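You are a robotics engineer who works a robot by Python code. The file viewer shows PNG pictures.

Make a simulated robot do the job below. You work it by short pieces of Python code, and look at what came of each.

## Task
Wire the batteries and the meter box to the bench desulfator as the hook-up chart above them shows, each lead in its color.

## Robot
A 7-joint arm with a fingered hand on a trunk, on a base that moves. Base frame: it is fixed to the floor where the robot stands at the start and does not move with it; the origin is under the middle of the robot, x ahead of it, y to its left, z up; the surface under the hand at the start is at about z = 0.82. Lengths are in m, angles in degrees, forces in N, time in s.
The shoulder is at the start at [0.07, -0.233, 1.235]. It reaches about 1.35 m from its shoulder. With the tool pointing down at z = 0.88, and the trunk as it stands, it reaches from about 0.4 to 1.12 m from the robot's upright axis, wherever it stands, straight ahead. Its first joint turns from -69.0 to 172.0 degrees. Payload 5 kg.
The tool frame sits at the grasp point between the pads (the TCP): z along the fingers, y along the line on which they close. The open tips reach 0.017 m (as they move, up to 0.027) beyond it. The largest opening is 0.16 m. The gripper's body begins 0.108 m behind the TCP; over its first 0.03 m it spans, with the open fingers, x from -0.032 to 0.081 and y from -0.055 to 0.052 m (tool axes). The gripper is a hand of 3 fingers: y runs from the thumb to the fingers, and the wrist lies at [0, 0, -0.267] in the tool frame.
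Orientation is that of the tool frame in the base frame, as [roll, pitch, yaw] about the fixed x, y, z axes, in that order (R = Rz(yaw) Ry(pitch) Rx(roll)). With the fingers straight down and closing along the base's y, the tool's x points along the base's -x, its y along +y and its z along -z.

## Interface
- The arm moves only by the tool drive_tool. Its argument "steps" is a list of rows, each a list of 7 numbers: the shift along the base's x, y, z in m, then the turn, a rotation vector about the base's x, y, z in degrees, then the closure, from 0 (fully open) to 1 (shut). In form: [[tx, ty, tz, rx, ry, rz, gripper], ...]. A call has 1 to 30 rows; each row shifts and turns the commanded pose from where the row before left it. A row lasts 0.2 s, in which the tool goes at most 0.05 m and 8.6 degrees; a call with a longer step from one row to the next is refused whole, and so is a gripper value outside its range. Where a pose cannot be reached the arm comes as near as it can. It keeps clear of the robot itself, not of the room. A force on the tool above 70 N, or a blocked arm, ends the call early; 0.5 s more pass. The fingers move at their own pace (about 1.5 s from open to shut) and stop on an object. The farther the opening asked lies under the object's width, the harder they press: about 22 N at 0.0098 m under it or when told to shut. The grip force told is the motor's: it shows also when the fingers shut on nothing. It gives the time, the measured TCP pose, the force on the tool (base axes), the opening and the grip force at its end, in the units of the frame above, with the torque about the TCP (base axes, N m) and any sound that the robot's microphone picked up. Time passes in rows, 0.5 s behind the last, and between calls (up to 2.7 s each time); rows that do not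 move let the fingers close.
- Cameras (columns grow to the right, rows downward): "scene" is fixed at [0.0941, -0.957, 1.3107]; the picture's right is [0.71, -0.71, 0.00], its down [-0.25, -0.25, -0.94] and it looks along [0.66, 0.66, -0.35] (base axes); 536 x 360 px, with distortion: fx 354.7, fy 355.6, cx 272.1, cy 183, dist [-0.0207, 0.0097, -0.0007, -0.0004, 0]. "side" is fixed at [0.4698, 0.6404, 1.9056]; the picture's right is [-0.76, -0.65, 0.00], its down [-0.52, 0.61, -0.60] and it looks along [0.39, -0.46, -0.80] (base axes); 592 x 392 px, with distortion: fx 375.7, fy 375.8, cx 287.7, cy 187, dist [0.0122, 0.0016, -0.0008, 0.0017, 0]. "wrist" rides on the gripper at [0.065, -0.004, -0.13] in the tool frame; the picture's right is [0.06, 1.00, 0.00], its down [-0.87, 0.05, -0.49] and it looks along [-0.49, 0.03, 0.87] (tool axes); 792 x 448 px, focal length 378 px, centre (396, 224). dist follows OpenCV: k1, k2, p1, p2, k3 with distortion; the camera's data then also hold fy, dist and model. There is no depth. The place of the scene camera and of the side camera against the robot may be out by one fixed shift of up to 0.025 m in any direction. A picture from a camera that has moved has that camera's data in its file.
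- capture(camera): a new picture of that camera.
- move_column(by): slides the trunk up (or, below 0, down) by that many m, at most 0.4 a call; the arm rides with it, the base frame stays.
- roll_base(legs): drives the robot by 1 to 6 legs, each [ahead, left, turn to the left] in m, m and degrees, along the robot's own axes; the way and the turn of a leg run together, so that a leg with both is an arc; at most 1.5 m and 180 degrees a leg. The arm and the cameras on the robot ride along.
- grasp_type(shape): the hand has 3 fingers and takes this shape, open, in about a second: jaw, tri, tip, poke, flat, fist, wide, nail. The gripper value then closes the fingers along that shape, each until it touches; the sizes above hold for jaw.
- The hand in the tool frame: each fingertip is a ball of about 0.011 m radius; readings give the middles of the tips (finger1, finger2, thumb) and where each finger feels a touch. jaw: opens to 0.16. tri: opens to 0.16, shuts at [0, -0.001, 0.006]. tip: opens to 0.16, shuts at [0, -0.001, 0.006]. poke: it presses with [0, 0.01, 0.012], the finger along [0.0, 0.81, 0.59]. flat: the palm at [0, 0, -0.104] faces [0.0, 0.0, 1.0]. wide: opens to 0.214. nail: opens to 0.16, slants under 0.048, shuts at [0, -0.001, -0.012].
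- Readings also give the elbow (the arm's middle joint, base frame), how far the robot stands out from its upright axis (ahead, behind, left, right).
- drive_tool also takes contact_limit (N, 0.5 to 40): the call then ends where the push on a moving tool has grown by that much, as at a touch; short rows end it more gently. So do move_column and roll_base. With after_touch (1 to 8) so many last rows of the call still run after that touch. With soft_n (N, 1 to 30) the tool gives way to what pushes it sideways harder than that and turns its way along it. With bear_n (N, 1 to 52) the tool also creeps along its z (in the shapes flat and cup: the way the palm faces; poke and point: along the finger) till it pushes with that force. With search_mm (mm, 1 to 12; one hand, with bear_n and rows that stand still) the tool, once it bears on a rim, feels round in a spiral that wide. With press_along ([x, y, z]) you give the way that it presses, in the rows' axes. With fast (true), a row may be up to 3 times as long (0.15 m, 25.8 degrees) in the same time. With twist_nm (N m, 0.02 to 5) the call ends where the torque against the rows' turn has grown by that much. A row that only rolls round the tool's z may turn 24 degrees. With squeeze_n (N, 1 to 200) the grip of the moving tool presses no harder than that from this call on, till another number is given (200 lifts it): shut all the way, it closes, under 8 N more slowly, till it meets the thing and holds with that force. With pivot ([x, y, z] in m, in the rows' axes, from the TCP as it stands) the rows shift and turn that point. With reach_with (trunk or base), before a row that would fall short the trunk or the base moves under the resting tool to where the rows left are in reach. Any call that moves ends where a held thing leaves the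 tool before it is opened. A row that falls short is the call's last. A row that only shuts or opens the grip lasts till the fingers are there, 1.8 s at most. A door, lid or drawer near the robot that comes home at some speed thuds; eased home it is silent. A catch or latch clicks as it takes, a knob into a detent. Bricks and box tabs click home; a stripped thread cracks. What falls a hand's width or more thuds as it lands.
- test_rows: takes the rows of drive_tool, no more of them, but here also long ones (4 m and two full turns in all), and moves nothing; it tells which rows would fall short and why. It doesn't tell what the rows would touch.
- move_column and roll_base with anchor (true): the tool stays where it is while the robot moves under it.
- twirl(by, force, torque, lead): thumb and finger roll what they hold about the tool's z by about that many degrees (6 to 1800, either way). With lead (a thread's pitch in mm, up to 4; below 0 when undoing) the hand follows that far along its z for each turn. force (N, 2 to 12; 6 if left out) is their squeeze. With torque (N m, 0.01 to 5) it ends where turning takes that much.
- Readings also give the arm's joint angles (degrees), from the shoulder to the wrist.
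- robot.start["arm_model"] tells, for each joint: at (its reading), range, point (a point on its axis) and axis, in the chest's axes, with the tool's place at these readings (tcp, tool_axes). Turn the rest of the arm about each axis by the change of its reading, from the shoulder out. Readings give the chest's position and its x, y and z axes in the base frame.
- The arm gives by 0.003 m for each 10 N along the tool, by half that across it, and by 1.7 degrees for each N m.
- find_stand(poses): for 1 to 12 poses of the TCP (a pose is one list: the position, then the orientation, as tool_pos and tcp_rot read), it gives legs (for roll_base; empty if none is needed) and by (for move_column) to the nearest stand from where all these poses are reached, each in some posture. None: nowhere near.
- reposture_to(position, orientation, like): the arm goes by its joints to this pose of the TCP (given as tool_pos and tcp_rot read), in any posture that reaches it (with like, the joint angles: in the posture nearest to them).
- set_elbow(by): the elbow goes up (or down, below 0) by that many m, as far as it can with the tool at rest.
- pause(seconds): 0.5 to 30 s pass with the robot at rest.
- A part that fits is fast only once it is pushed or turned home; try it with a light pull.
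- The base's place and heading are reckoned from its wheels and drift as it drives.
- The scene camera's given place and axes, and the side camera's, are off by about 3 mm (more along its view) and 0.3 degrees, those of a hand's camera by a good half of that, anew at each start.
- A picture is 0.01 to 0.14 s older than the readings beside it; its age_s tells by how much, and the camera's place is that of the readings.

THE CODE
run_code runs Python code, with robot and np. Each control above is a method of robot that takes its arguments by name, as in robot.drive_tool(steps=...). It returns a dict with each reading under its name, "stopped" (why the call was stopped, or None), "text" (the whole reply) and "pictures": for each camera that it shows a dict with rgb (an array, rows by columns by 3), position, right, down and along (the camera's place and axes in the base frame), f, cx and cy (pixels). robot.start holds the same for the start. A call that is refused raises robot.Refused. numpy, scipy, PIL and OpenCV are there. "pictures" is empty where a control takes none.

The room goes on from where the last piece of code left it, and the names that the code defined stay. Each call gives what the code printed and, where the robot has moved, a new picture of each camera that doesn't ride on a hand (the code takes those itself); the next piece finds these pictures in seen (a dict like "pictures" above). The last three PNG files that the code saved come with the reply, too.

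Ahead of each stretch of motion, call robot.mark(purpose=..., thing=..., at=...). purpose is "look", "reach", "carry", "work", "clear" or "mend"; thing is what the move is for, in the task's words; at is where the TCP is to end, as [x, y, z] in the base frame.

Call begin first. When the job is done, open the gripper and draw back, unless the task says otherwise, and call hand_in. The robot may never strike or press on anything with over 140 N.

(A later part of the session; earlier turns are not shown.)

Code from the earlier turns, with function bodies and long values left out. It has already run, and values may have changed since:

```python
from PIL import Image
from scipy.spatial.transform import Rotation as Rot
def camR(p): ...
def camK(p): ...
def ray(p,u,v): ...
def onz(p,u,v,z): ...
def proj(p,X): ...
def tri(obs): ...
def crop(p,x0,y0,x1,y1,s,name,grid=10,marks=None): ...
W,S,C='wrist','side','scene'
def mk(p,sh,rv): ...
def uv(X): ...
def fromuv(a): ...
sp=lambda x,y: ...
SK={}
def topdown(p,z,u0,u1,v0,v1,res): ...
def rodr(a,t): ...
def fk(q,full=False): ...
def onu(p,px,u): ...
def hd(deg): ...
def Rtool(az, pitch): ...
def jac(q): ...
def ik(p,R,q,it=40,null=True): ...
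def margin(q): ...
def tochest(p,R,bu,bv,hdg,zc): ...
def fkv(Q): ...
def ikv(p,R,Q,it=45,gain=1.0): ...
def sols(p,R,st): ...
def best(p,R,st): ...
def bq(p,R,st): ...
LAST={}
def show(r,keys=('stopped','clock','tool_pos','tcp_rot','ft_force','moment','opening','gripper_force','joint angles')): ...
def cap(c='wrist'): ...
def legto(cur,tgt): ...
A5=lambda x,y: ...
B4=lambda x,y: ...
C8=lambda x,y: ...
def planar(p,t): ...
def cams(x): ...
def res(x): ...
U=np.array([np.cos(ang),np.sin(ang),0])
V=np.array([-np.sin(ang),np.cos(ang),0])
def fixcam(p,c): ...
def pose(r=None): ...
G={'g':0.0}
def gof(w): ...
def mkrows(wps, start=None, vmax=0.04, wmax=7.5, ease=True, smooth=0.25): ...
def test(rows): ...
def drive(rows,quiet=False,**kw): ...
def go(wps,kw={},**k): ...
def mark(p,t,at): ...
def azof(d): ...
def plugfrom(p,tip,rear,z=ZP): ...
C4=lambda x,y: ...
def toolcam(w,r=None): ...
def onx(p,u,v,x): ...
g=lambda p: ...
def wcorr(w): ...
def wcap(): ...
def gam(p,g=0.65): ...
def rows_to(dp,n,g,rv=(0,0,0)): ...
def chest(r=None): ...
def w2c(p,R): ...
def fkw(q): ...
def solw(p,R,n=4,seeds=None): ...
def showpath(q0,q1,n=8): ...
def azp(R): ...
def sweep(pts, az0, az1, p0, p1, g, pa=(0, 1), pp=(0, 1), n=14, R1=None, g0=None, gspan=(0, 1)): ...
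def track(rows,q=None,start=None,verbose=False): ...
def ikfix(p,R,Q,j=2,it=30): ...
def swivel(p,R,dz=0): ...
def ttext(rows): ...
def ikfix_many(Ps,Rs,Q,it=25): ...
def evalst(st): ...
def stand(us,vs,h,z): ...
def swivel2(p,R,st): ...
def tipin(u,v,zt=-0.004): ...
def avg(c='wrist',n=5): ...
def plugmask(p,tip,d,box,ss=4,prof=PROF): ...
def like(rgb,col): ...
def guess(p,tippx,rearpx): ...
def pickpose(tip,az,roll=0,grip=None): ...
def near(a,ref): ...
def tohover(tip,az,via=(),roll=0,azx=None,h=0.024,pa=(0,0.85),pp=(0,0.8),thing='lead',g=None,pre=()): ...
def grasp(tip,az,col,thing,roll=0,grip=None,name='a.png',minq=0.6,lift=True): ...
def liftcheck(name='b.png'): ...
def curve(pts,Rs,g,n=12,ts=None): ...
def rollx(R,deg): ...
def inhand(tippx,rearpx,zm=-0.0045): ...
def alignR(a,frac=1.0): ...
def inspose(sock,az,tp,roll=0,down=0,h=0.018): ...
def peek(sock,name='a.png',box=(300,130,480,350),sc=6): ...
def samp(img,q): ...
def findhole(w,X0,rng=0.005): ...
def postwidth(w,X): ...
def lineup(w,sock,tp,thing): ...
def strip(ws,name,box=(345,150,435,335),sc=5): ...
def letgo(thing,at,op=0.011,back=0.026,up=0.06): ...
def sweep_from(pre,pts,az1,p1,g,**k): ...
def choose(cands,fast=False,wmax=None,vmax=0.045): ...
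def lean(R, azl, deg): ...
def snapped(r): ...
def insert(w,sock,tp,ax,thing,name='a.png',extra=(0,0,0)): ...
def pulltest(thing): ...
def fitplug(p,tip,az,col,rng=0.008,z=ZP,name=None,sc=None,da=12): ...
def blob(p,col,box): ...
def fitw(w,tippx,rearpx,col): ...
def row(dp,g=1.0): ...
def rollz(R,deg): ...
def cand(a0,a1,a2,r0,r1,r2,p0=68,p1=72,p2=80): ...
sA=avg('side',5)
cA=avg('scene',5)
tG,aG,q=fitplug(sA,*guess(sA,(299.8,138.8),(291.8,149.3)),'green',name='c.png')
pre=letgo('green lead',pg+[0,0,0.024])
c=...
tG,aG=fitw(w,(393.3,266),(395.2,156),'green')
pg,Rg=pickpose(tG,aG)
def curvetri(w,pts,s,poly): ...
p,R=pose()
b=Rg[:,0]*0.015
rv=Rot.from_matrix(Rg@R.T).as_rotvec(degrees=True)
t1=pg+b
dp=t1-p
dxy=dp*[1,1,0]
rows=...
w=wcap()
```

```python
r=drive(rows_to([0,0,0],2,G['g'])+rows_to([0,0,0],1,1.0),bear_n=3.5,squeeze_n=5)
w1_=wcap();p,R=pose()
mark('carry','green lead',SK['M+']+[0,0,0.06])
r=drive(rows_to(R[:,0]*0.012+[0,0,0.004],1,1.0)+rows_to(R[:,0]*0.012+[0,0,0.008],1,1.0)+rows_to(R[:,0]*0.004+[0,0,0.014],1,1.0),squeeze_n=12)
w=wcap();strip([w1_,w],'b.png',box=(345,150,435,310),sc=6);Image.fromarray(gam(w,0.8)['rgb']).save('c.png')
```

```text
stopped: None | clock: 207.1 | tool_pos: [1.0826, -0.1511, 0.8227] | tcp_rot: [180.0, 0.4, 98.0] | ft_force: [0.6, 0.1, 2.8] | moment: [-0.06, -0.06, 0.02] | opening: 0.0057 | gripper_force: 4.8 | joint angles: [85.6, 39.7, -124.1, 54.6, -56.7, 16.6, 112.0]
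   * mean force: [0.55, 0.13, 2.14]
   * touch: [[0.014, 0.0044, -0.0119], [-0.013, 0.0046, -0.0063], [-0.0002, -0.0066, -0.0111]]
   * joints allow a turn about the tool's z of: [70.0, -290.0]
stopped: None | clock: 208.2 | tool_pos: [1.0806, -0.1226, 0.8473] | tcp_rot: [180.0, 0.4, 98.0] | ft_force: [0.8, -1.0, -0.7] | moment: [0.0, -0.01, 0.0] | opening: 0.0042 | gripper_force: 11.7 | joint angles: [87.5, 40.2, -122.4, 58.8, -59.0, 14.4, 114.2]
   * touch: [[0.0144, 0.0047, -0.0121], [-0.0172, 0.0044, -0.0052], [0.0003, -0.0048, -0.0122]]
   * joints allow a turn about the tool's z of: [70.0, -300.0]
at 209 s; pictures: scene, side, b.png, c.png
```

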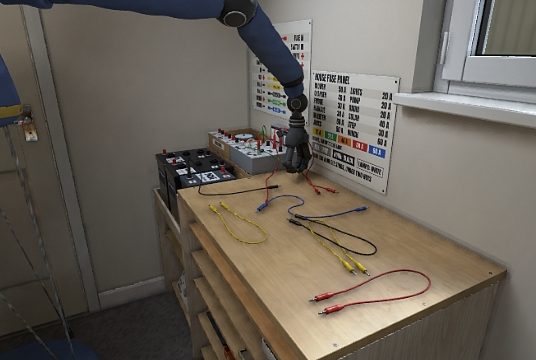

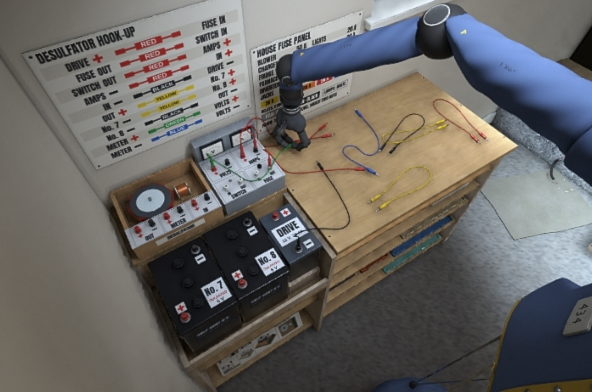

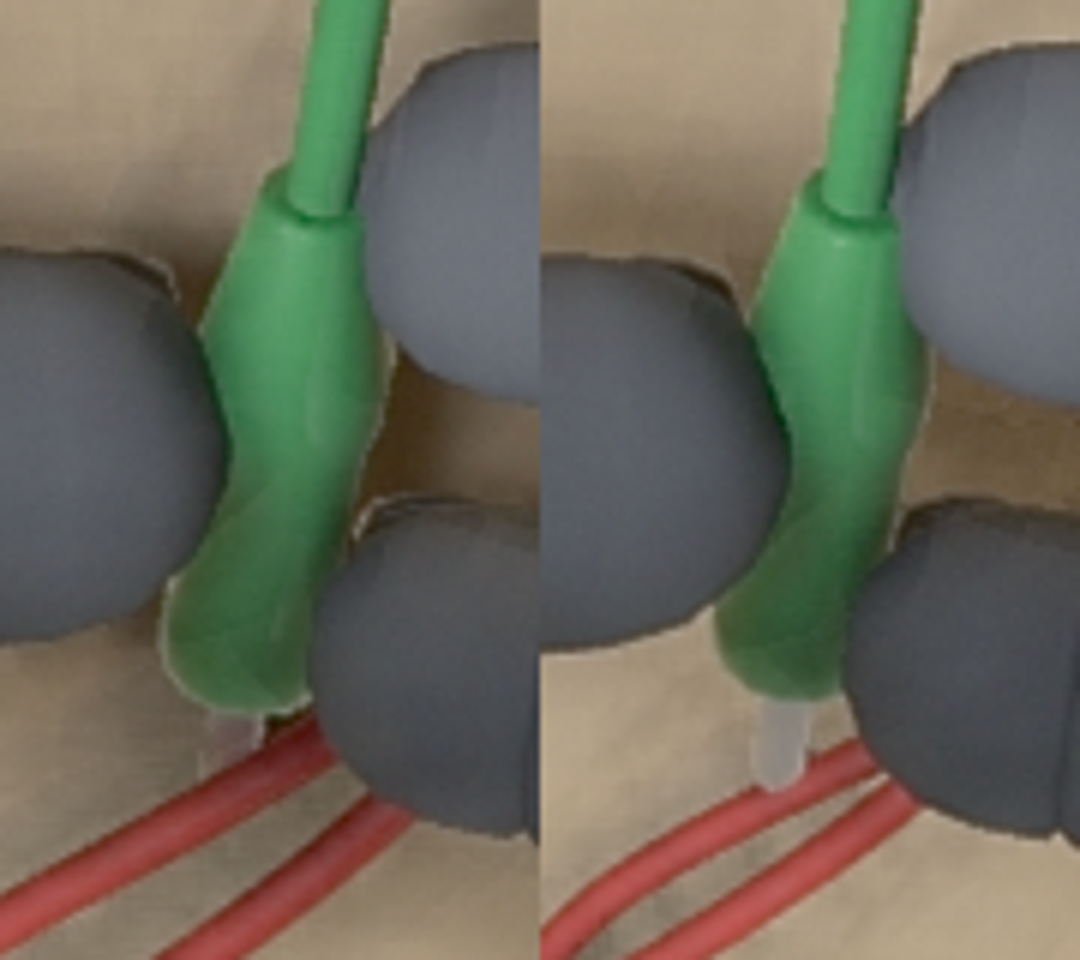

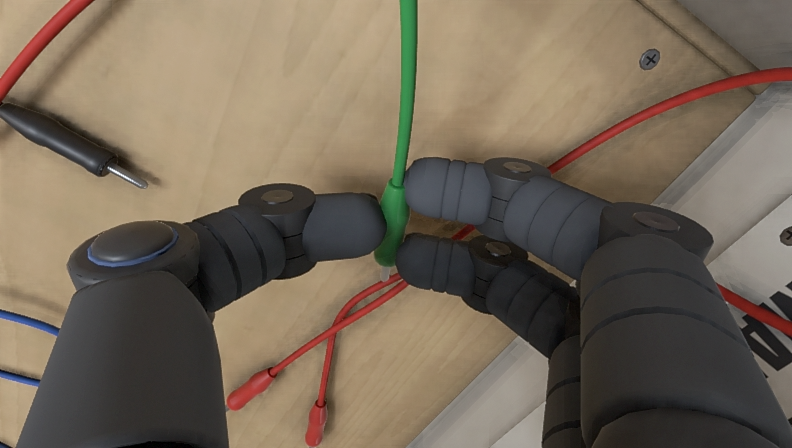

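```python
w=avg('wrist',5);crop(gam(w,0.7),360,165,425,295,9,'a.png')
print(LAST['fingertips'],LAST['touch'])
ft=np.array(LAST['fingertips']);tc=np.array(LAST['touch']) if not isinstance(LAST['touch'],str) else np.array(eval(LAST['touch']))
for f_,t_ in zip(ft,tc): print(np.linalg.norm(t_-f_),(t_-f_)/np.linalg.norm(t_-f_), t_+(t_-f_)/np.linalg.norm(t_-f_)*0.0045)
for zm in (-0.008,-0.010,-0.012): inhand((384.8,281.7),(396.8,182),zm=zm)
```

```text
[[0.0154, 0.0116, -0.0112], [-0.0155, 0.012, -0.0123], [0.0001, -0.0133, -0.0138]] [[0.0144, 0.0047, -0.0121], [-0.0172, 0.0044, -0.0052], [0.0003, -0.0048, -0.0122]]
0.00702993598832877 [-0.1422 -0.9815 -0.128 ] [ 0.0138  0.0003 -0.0127]
0.010538500842150177 [-0.1613 -0.7212  0.6737] [-0.0179  0.0012 -0.0022]
0.008651589449343976 [0.0231 0.9825 0.1849] [ 0.0004 -0.0004 -0.0114]
tip [-0.0372 -0.0019  0.0014] skew y -1.9  z 14.2 deg
tip [-0.036  -0.0019 -0.    ] skew y -1.9  z 15.0 deg
tip [-0.0348 -0.0019 -0.0015] skew y -1.8  z 15.7 deg
at 214 s; pictures: a.png
```

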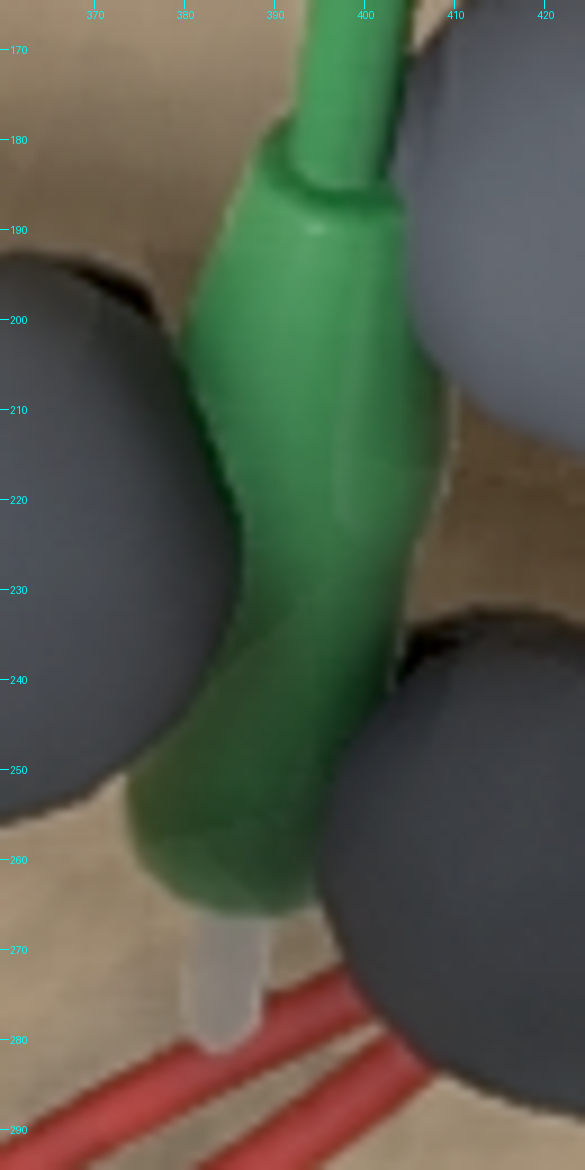

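```python
tp,ax=inhand((384.0,280.6),(396.8,182),zm=-0.0095)
for ro in (-2,0,2):
    pi_,Ri=inspose(SK['M+'],4,tp,roll=ro,down=15,h=0.018);print(ro,uv(Ri@ax))
pi_,Ri=inspose(SK['M+'],4,tp,roll=-2,down=15,h=0.018)
p,R=pose();a0,_=azp(R)
def cand(a1,a2,a3,r2=0,r3=0,zt=1.29):
    return curve([p,fromuv([1.03,0.25,1.02]),fromuv([1.01,0.44,zt]),fromuv([1.07,0.68,zt-0.03]),fromuv([1.10,0.77,1.12]),fromuv([1.03,0.74,1.025]),pi_+[0,0,0.02],pi_],[R,lean(Rtool(a0-15,10),30,18),rollz(Rtool(a1,62),r2),rollz(Rtool(a2,76),r3),Rtool(a3,76),Ri,Ri],1.0,n=28,ts=[0,0.17,0.42,0.62,0.76,0.94,1])
c=[cand(60,35,18),cand(55,30,15,-10,-5),cand(65,40,20,-10,-8,1.26)]
rows=choose(c,vmax=0.042)
```

```text
tip [-0.036  -0.0023  0.0007] skew y -2.3  z 15.4 deg
-2 [ 0.0095  0.0068 -0.9999]
0 [ 0.0074  0.0404 -0.9992]
2 [ 0.0055  0.0739 -0.9973]
0 30 [ 49.  10. -78.  68.  62. -62. 122.] 0.0 0.0186 every row is in reach
1 30 [ 52.  12. -83.  68.  60. -65. 127.] 0.0 0.0053 every row is in reach
2 29 [ 52.  12. -83.  68.  61. -65. 127.] 5.3 0.0 every row is in reach
-> take 2
at 219 s; pictures: scene, side
```

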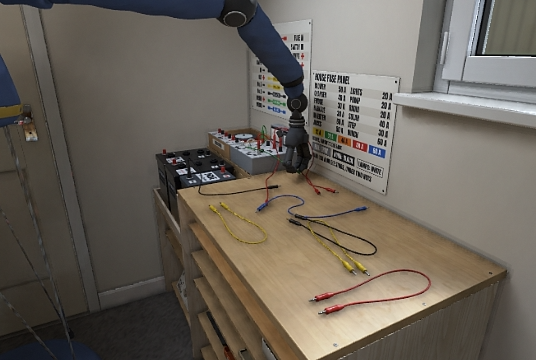

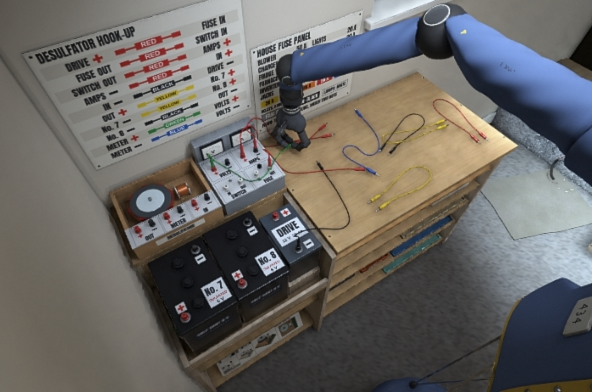

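```python
mark('carry','green lead',pi_);r=drive(rows)
w=peek('M+',sc=5);Image.fromarray(gam(w,0.8)['rgb']).save('b.png')
```

```text
stopped: None | clock: 226.0 | tool_pos: [1.1599, 0.383, 0.9705] | tcp_rot: [172.9, -74.7, -6.5] | ft_force: [-0.1, 0.1, -0.3] | moment: [0.0, -0.01, 0.03] | opening: 0.0042 | gripper_force: 11.7 | joint angles: [59.2, 14.4, -95.7, 70.2, 52.1, -73.5, 144.6]
   * touch: [[0.0138, 0.0032, -0.012], [-0.0192, 0.0036, -0.0038], [0.0006, -0.0054, -0.0107]]
   * joints allow a turn about the tool's z of: [90.0, -360.0]
at 226 s; pictures: scene, side, a.png, b.png
```

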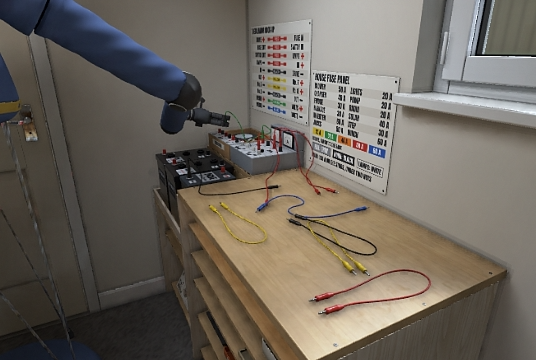

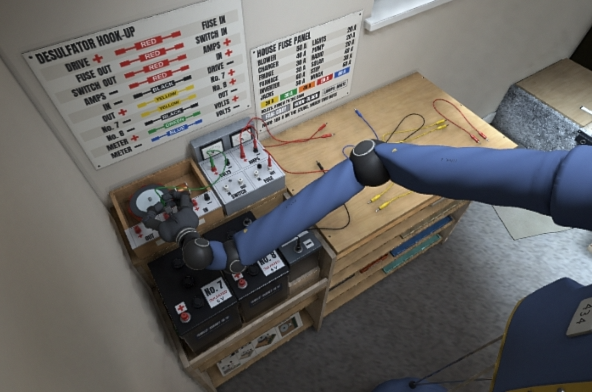

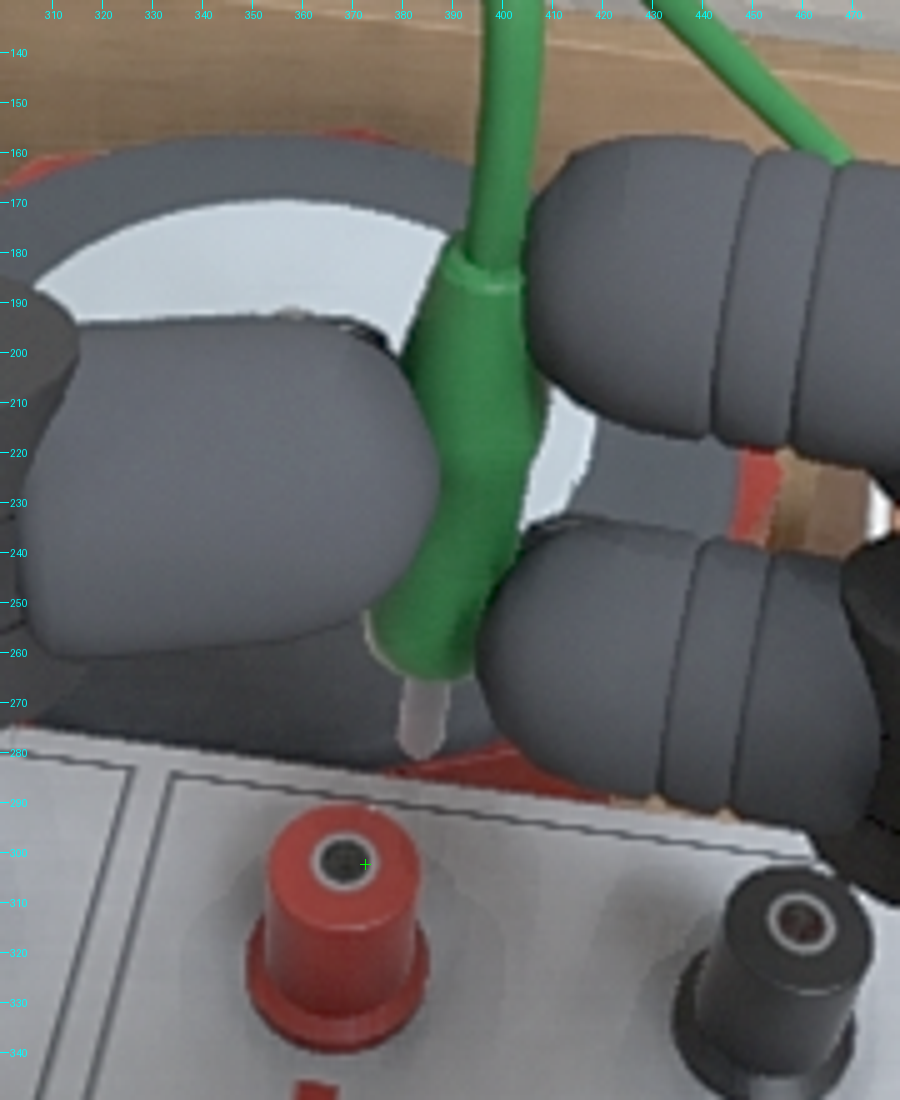

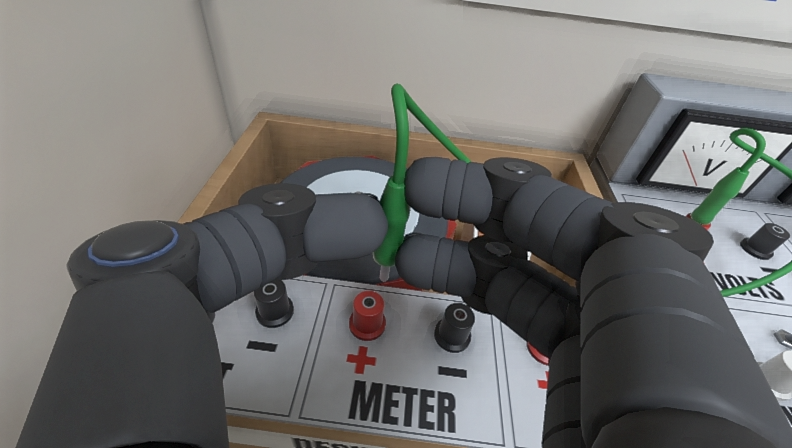

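```python
tp,ax=inhand((383.7,280.4),(397,181.5),zm=-0.0092)
ok=insert(w,'M+',tp,ax,'green lead')
sA=avg('side',5);cA=avg('scene',5)
crop(gam(sA,0.8),170,135,270,225,10,'b.png')
crop(gam(sA,0.8),325,100,405,185,11,'c.png')
```

```text
tip [-0.0361 -0.0024  0.0009] skew y -2.5  z 15.2 deg
hole [0.7 1.8 0. ] q 51 post [13.98  0.03] 0.28
shift [  1.6   5.7 -15.6]
stopped: None | clock: 227.9 | tool_pos: [1.1601, 0.3891, 0.9494] | tcp_rot: [173.0, -74.8, -6.4] | ft_force: [1.0, 0.8, 3.0] | moment: [-0.01, -0.05, -0.02] | opening: 0.0041 | gripper_force: 11.9 | joint angles: [57.5, 13.0, -94.8, 67.3, 51.7, -71.5, 145.1]
   * touch: [[0.0138, 0.0045, -0.012], [-0.0178, 0.0047, -0.0039], [-0.0005, -0.0057, -0.0112]]
   * joints allow a turn about the tool's z of: [80.0, -360.0]
stopped: stopped in row 8: the force on the tool changed by as much as was asked; the commanded pose now lies on the row's line, as far along as the tool got | clock: 230.2 | tool_pos: [1.1614, 0.3889, 0.9354] | tcp_rot: [173.0, -74.6, -6.5] | ft_force: [1.7, 0.4, 4.6] | moment: [0.02, 0.0, 0.0] | opening: 0.0041 | gripper_force: 17.1 | joint angles: [56.6, 12.5, -94.4, 65.7, 50.7, -70.4, 146.4]
   * touch: [[0.0136, 0.0039, -0.0128], [-0.0206, 0.0044, -0.0027], [-0.0024, -0.0048, -0.0083]]
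   * joints allow a turn about the tool's z of: [80.0, -360.0]
   * heard: snap
   * stopped in row 8: the force on the tool changed by as much as was asked; the commanded pose now lies on the row's line, as far along as the tool got
SNAP
at 230 s; pictures: scene, side, a.png, b.png, c.png
```

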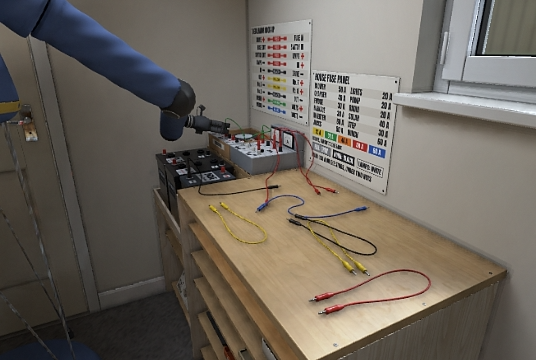

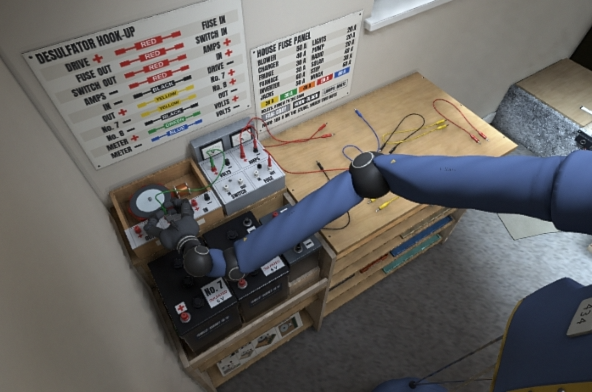

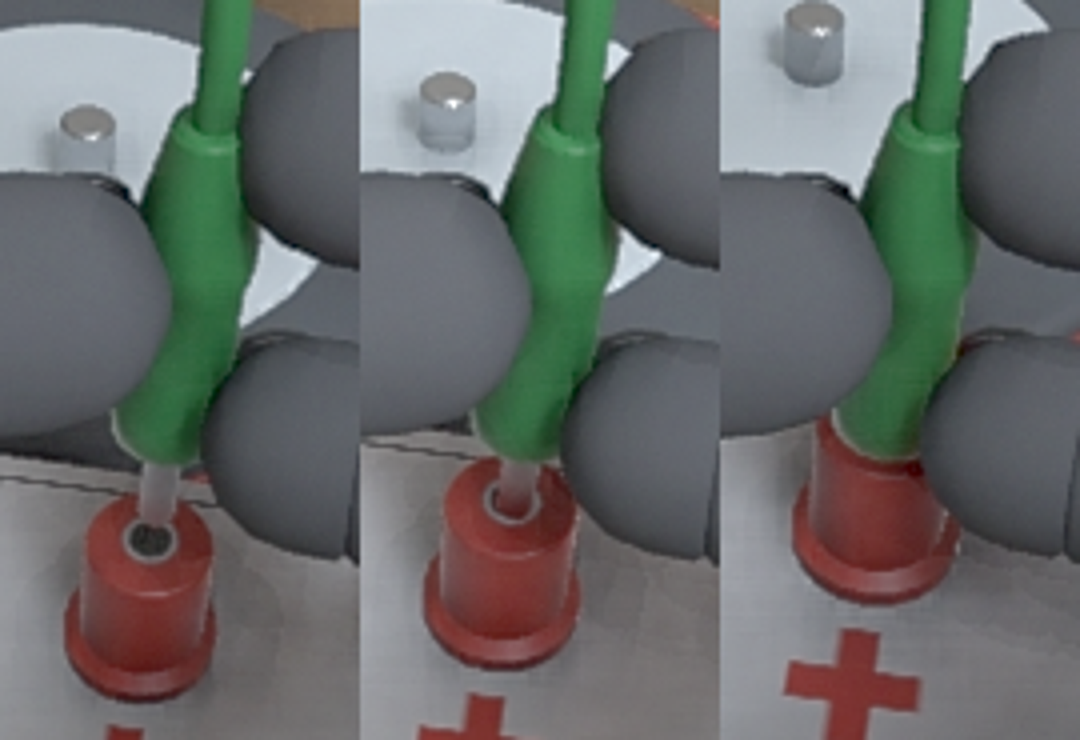

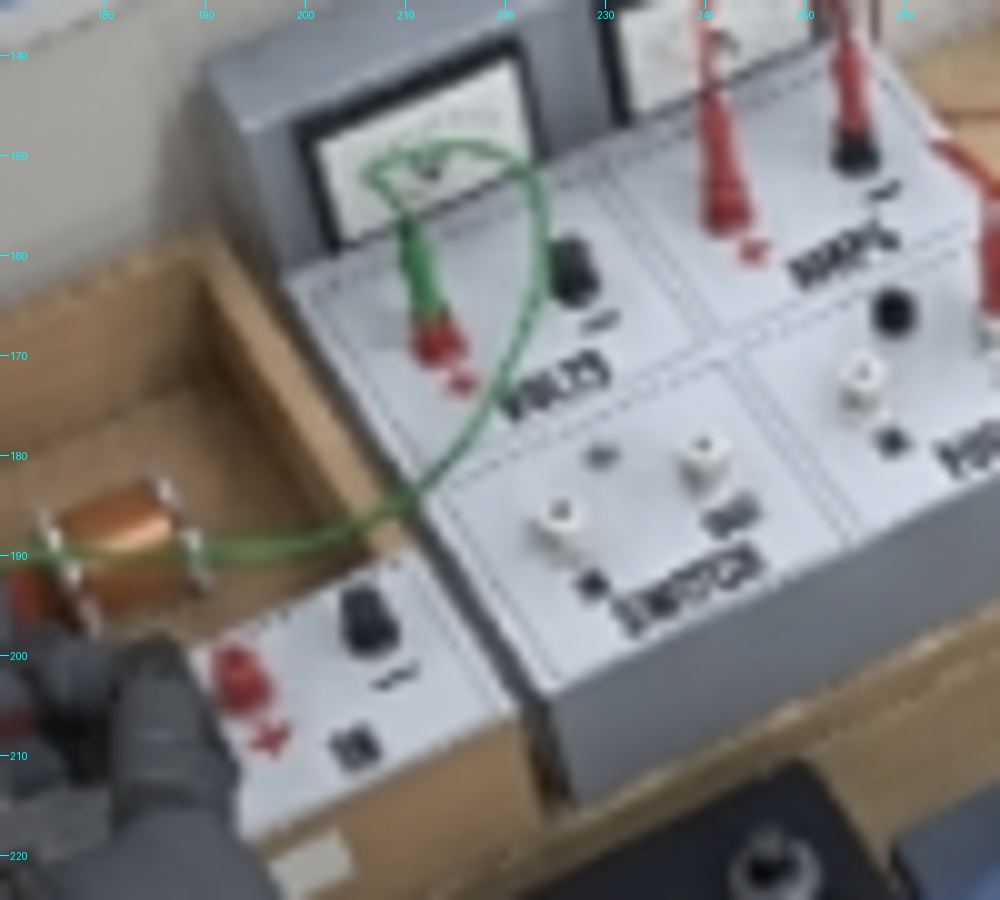

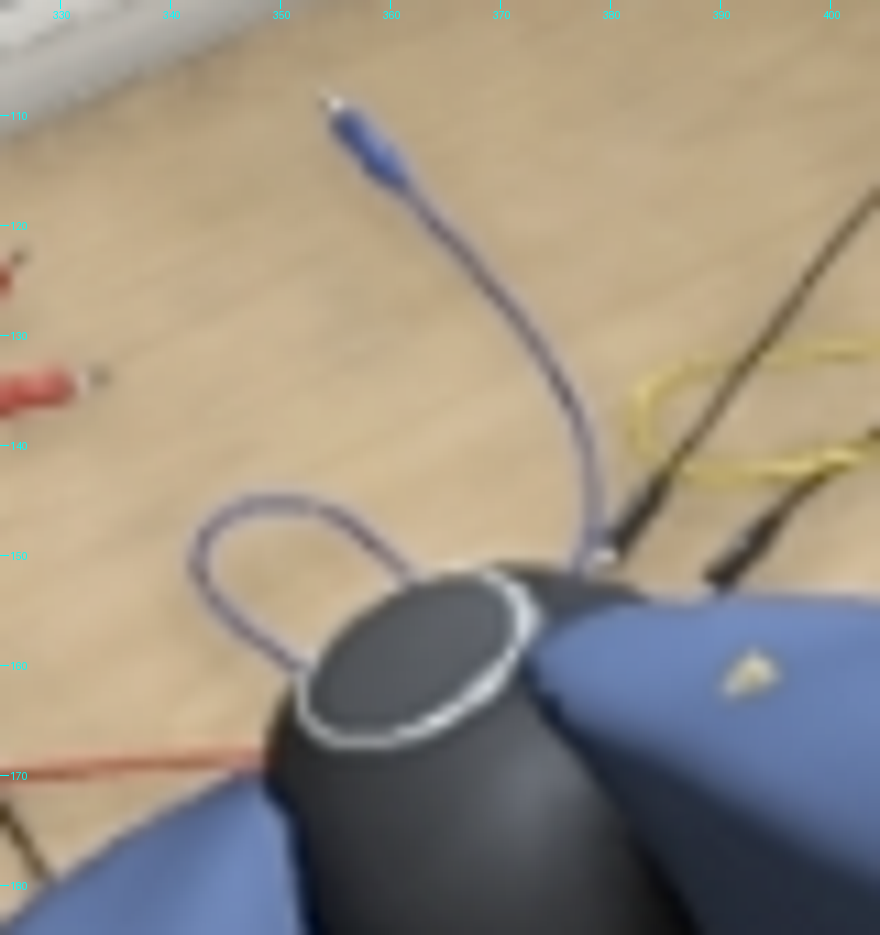

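```python
tB,aB,q=fitplug(sA,*guess(sA,(353.8,108),(361.3,116.3)),'blue',name='c.png');print(uv(tB),aB,q)
pulltest('green lead')
OPEN=0.019
pg,_=pickpose(tB,aB)
pre=letgo('green lead',pg+[0,0,0.024])
c=[tohover(tB,aB,via=[fromuv([0.90,0.45,1.09]),fromuv([0.97,0.05,1.02])],azx=165,pre=pre,pa=pa,pp=pp)[0] for pa,pp in [((0,0.85),(0.15,0.85)),((0,0.75),(0.25,0.85))]]
rows=choose(c,vmax=0.048);r=drive(rows)
t_,a_=grasp(tB,aB,'blue','blue lead')
w1_=wcap()
mark('carry','blue lead',SK['V-']+[0,0,0.06])
r=drive(rows_to([0,0,0.024],3,1.0),squeeze_n=12)
w=wcap();strip([w1_,w],'b.png',box=(345,150,435,310),sc=6)
```

```text
[ 1.1225 -0.1352  0.828 ] 1.9303570301973387 0.99
pull [1.4, 0.6, -5.8] rose -0.0004 None
0 31 [  80.   54. -119.   41.  -59.   23.   19.] 9.1 0.0 every row is in reach
1 33 [  80.   54. -119.   41.  -59.   23.   19.] 8.2 0.0 every row is in reach
-> take 0
stopped: None | clock: 238.2 | tool_pos: [0.987, -0.4586, 0.8677] | tcp_rot: [179.6, -0.2, 164.3] | ft_force: [0.6, 0.1, 0.5] | moment: [0.02, 0.0, -0.01] | opening: 0.0189 | gripper_force: 0.1 | joint angles: [85.5, 57.1, -122.4, 47.5, -59.8, 21.5, 21.7]
   * joints allow a turn about the tool's z of: [170.0, -200.0]
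stopped: None | clock: 238.9 | tool_pos: [0.9902, -0.4635, 0.8433] | tcp_rot: [179.6, -0.3, 164.3] | ft_force: [0.0, 0.3, -0.4] | moment: [-0.05, -0.02, -0.01] | opening: 0.0189 | gripper_force: 0.1 | joint angles: [82.7, 55.7, -122.1, 44.4, -58.3, 23.0, 21.2]
   * joints allow a turn about the tool's z of: [170.0, -200.0]
fit [ 1.1249 -0.1363  0.828 ] -4.4 0.84 moved [ 2.  -1.8]
stopped: None | clock: 242.0 | tool_pos: [0.9902, -0.4579, 0.822] | tcp_rot: [179.8, 0.1, 157.9] | ft_force: [0.0, 1.1, 2.9] | moment: [-0.01, -0.01, 0.03] | opening: 0.0032 | gripper_force: 5.1 | joint angles: [79.6, 54.7, -119.4, 42.6, -57.5, 22.0, 27.2]
   * mean force: [0.02, 0.36, 0.85]
   * touch: [[0.0095, 0.0031, -0.0035], [-0.0137, 0.0041, -0.0051], [-0.0032, -0.0057, -0.0051]]
   * joints allow a turn about the tool's z of: [170.0, -210.0]
stopped: None | clock: 243.8 | tool_pos: [0.9906, -0.4575, 0.8453] | tcp_rot: [179.8, 0.1, 157.9] | ft_force: [-0.1, -0.2, -0.8] | moment: [0.01, 0.02, 0.0] | opening: 0.0021 | gripper_force: 11.8 | joint angles: [82.1, 56.3, -119.1, 45.4, -59.5, 20.5, 27.1]
   * touch: [[0.0093, 0.0025, -0.0022], [-0.0114, 0.0041, -0.0047], [-0.0038, -0.0061, -0.0043]]
   * joints allow a turn about the tool's z of: [170.0, -210.0]
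at 244 s; pictures: scene, side, c.png, a.png, b.png
```

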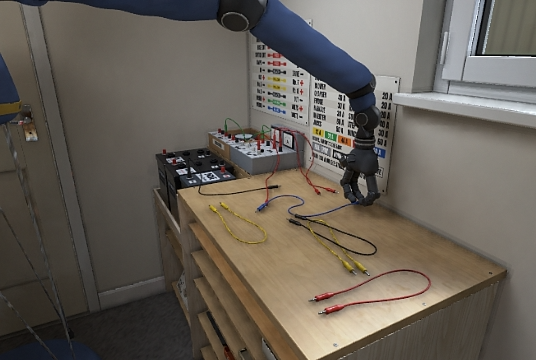

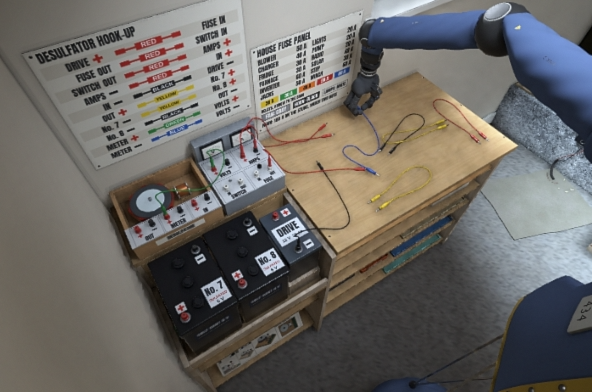

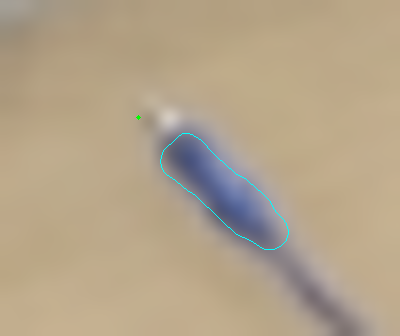

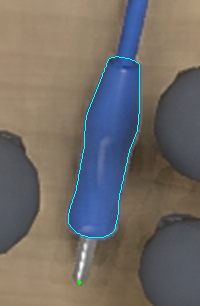

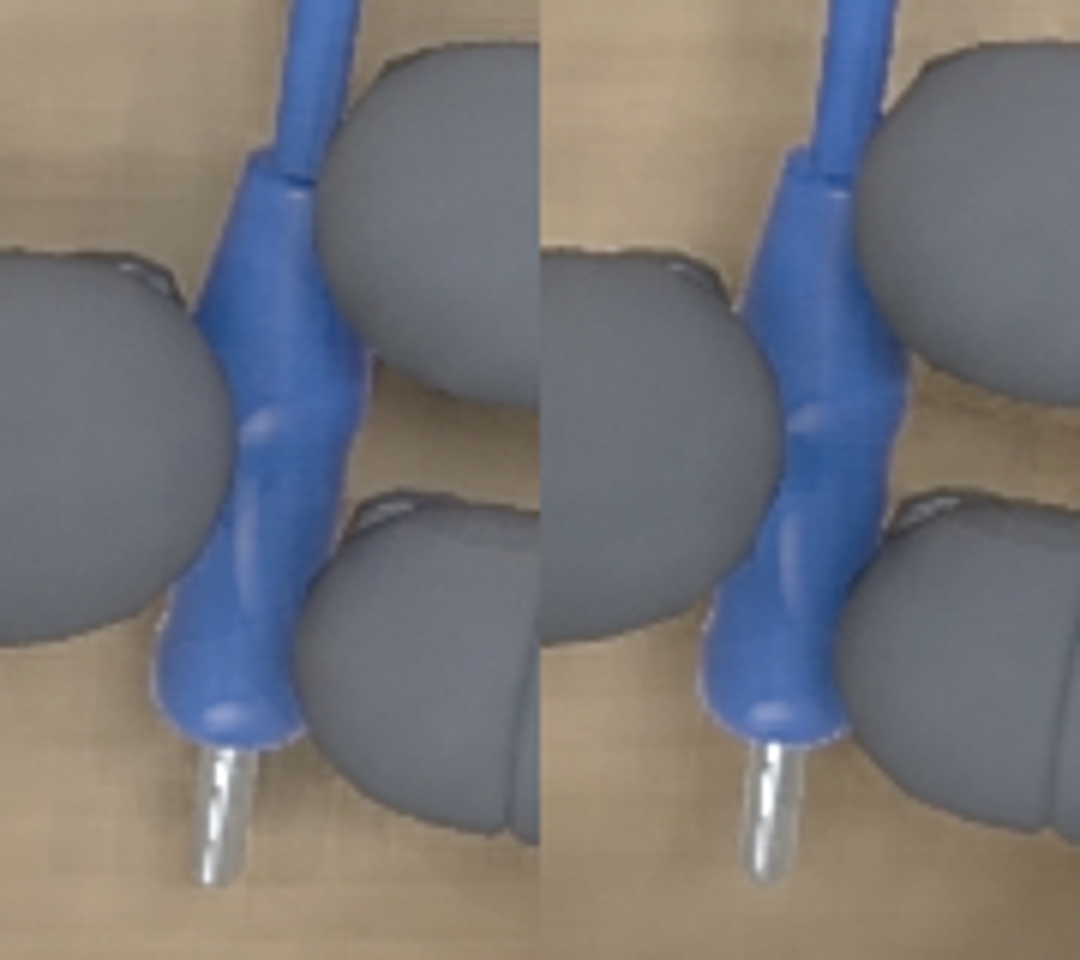

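```python
tp,ax=inhand((382.3,297.3),(393.5,177),zm=-0.004)
p,R=pose();a0,_=azp(R)
AP=fromuv([0.955,0.0,1.335])
c=[curve([p,fromuv([1.02,-0.11,0.99]),fromuv([0.95,-0.06,1.16]),AP],[R,lean(Rtool(a0-30,0),0,l1),lean(Rtool(105,10),15,l2),rollz(Rtool(az_,64),ro)],1.0,n=18,ts=[0,0.3,0.62,1]) for l1,l2,az_,ro in [(18,38,55,-5),(20,45,52,-8),(15,35,60,0)]]
rows=choose(c,vmax=0.04);mark('carry','blue lead',AP);r=drive(rows)
sA=fixcam(cap('side'),S);cA=fixcam(cap('scene'),C)
crop(gam(sA,0.8),300,80,450,190,7,'a.png')
crop(gam(cA,0.7),240,130,400,260,7,'b.png')
```

```text
tip [-0.0407 -0.0026 -0.0049] skew y -1.6  z -1.4 deg
0 20 [101. 102. -94. 106. -36.  21. 164.] 8.4 0.0 every row is in reach
1 21 [100. 102. -93. 108. -35.  18. 163.] 9.1 0.0 every row is in reach
2 20 [102. 100. -94. 103. -38.  27. 165.] 7.3 0.0 every row is in reach
-> take 1
stopped: None | clock: 248.8 | tool_pos: [0.9084, -0.2934, 1.335] | tcp_rot: [164.7, -62.8, 51.7] | ft_force: [0.2, 0.4, 0.0] | moment: [-0.03, 0.02, 0.01] | opening: 0.0015 | gripper_force: 11.8 | joint angles: [107.9, 102.5, -97.9, 108.0, -38.0, 17.2, 162.2]
   * touch: [[0.0099, 0.0033, -0.002], [-0.0123, 0.0039, -0.004], [-0.0036, -0.0059, -0.0044]]
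   * joints allow a turn about the tool's z of: [10.0, -340.0]
at 250 s; pictures: scene, side, a.png, b.png
```

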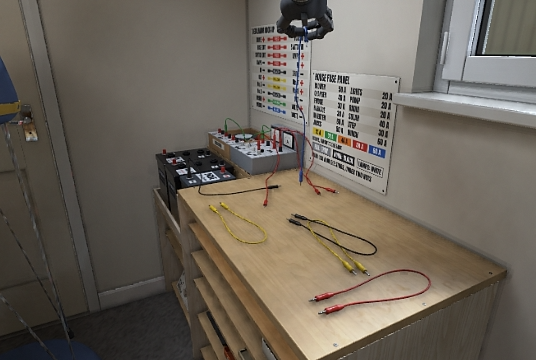

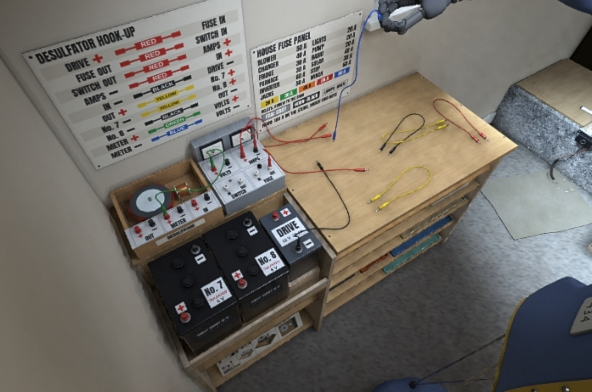

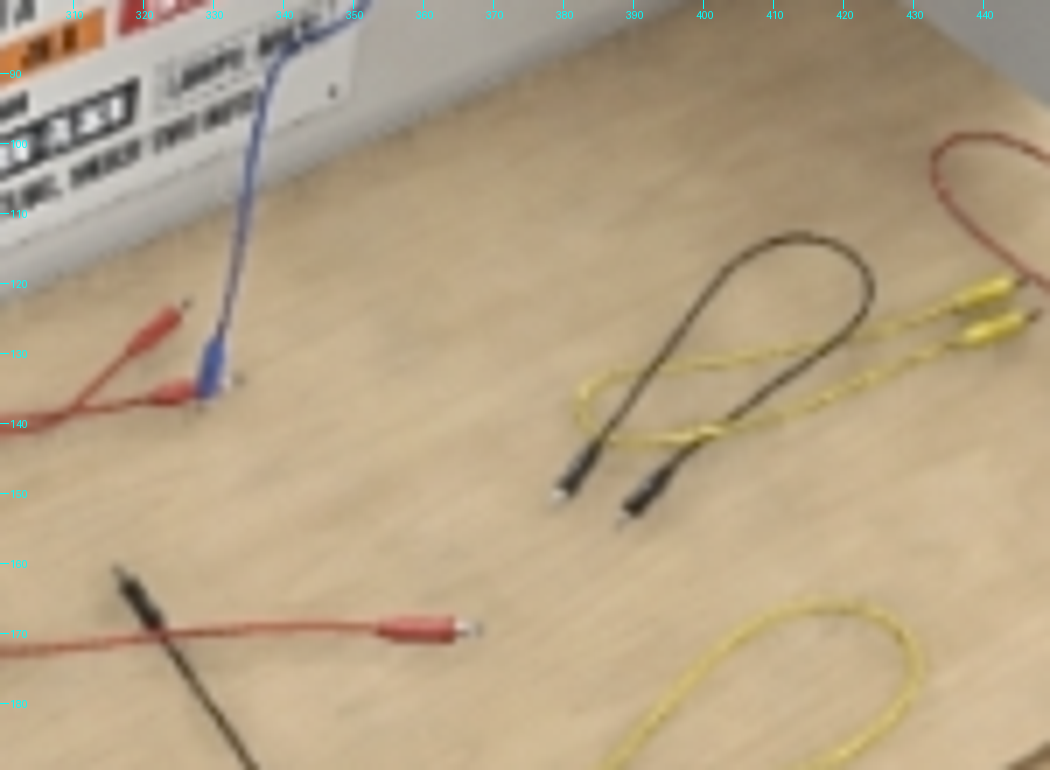

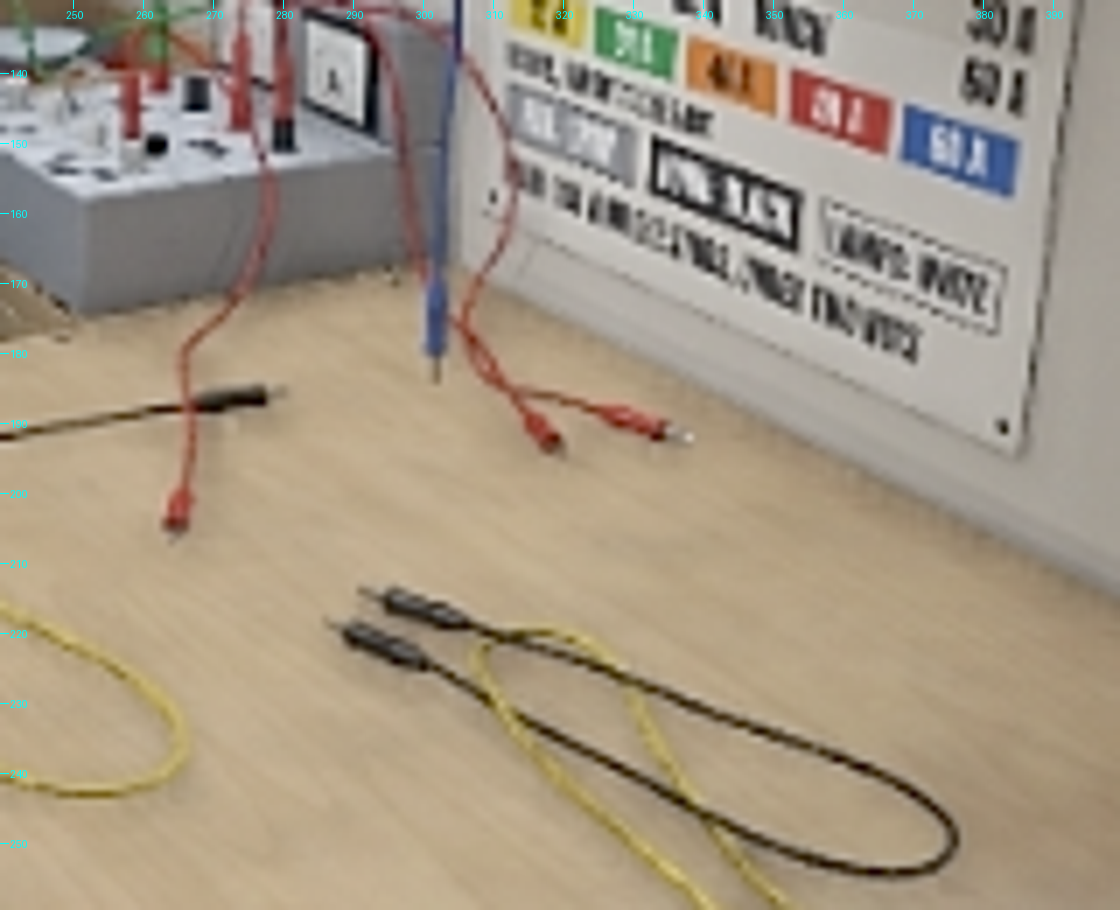

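```python
s1=avg('side',4);c1=avg('scene',4)
X,e=tri([(s1,*blob(s1,'blue',(315,122,345,150))),(c1,*blob(c1,'blue',(290,167,320,190)))]);print(uv(X),e,uv(pose()[0]))
w=avg('wrist',3);Image.fromarray(gam(w,0.8)['rgb']).resize((1584,896),Image.LANCZOS).save('b.png')
crop(gam(c1,0.8),215,110,305,170,12,'a.png')
```

```text
[0.9681 0.0487 0.8912] [0.0008, 0.0008] [ 0.9546 -0.0012  1.335 ]
at 254 s; pictures: b.png, a.png
```

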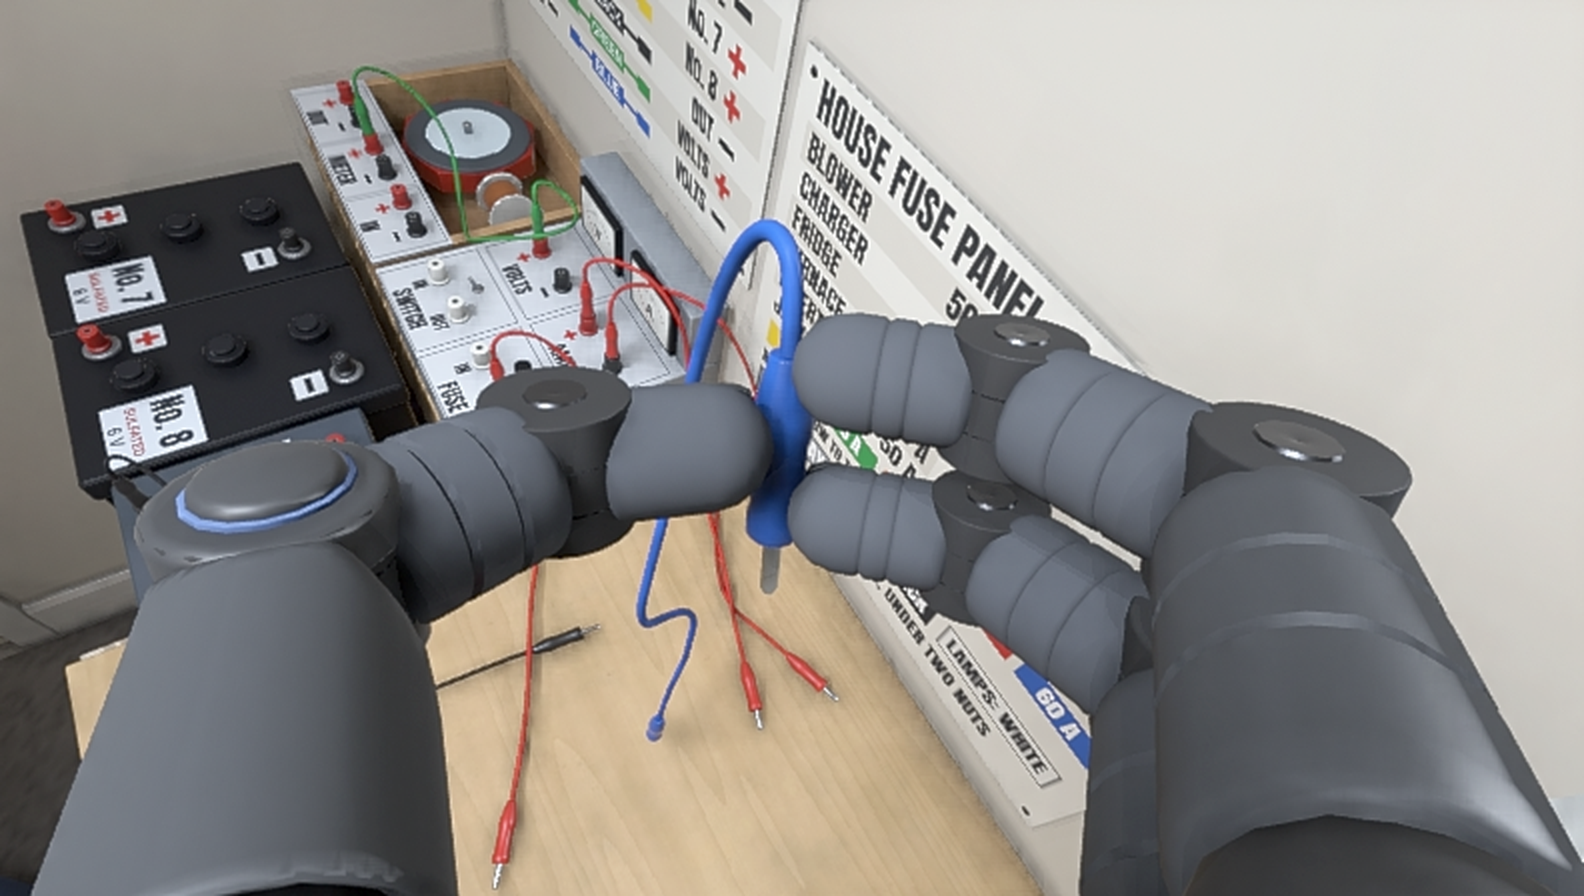

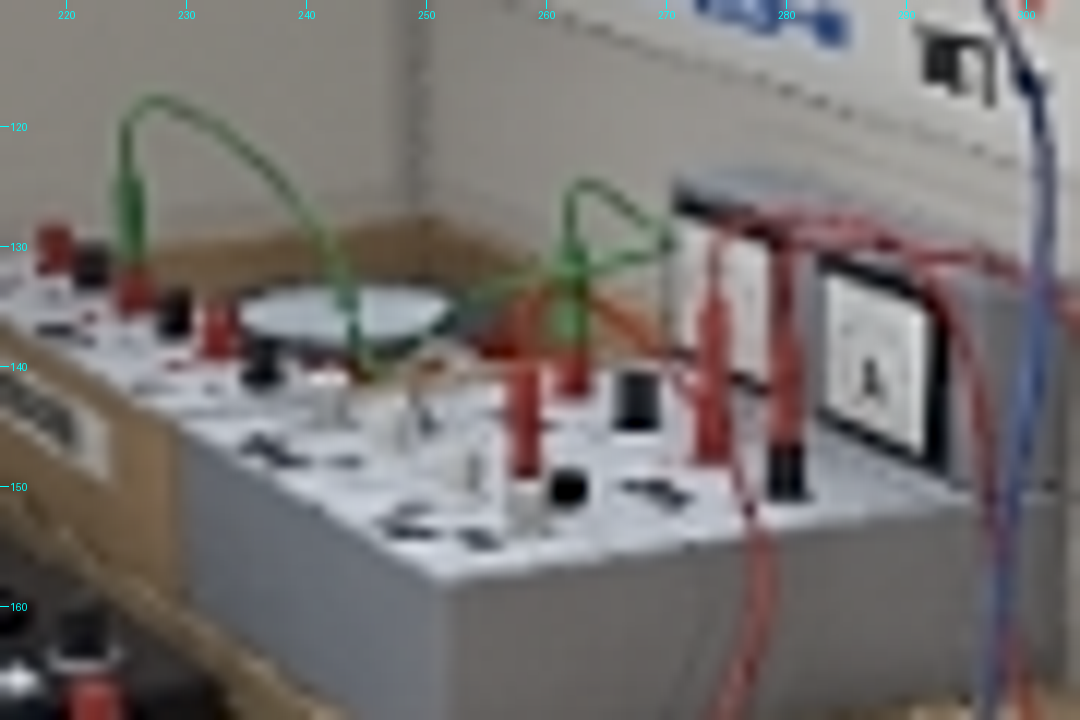

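```python
tp,ax=inhand((384.3,296.6),(393.3,177),zm=-0.004)
pi_,Ri=inspose(SK['V-'],1,tp,roll=-1.5,down=6,h=0.018);print(uv(Ri@ax))
p,R=pose();sh=fromuv([1.012,0.122,X[2]])-X;sh[2]=0
P1=p+sh+[0,0,-0.022];R1=rollz(Rtool(52,70),-8)
first=rows_to(P1-p,7,1.0,Rot.from_matrix(R1@R.T).as_rotvec(degrees=True))
def cand(a1,a2,r1,r2):
    wps=curve([P1,P1+[0,0,-0.035]+V*0.02,fromuv([1.01,0.24,1.21]),fromuv([1.04,0.39,1.10]),pi_+[0,0,0.05]-U*0.006,pi_],[R1,rollz(Rtool(a1,76),r1),rollz(Rtool(a2,82),r2),Ri,Ri],1.0,n=20,ts=[0,0.28,0.6,0.9,1])
    return first+mkrows(wps,start=(P1,R1),vmax=0.036,wmax=8.2)
for a in [(48,26,-10,-4),(52,32,-12,-6)]:
    rows=cand(*a);t=ttext(rows);print(len(rows),track(rows),t[:80])
    if t.startswith('every'): break
else: raise RuntimeError('no path')
mark('carry','blue lead',pi_);r=drive(rows)
w=peek('V-',sc=5);Image.fromarray(gam(w,0.8)['rgb']).save('b.png')
```

```text
tip [-0.0406 -0.0018 -0.0044] skew y -0.7  z -0.7 deg
[-0.1159 -0.0169 -0.9931]
25 (array([ 48.,  32., -82.,  77.,  61., -54., 133.]), np.float64(6.9), np.float64(0.0)) every row is in reach
stopped: None | clock: 259.7 | tool_pos: [1.1761, 0.1087, 0.9779] | tcp_rot: [165.6, -83.7, -2.7] | ft_force: [-0.7, -0.6, -0.2] | moment: [-0.01, -0.01, -0.03] | opening: 0.0017 | gripper_force: 12.4 | joint angles: [61.6, 33.9, -105.5, 78.7, 61.5, -66.2, 148.4]
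   * touch: [[0.0092, 0.0023, -0.0019], [-0.0122, 0.004, -0.0038], [-0.0031, -0.0068, -0.004]]
   * joints allow a turn about the tool's z of: [90.0, -360.0]
at 260 s; pictures: scene, side, a.png, b.png
```

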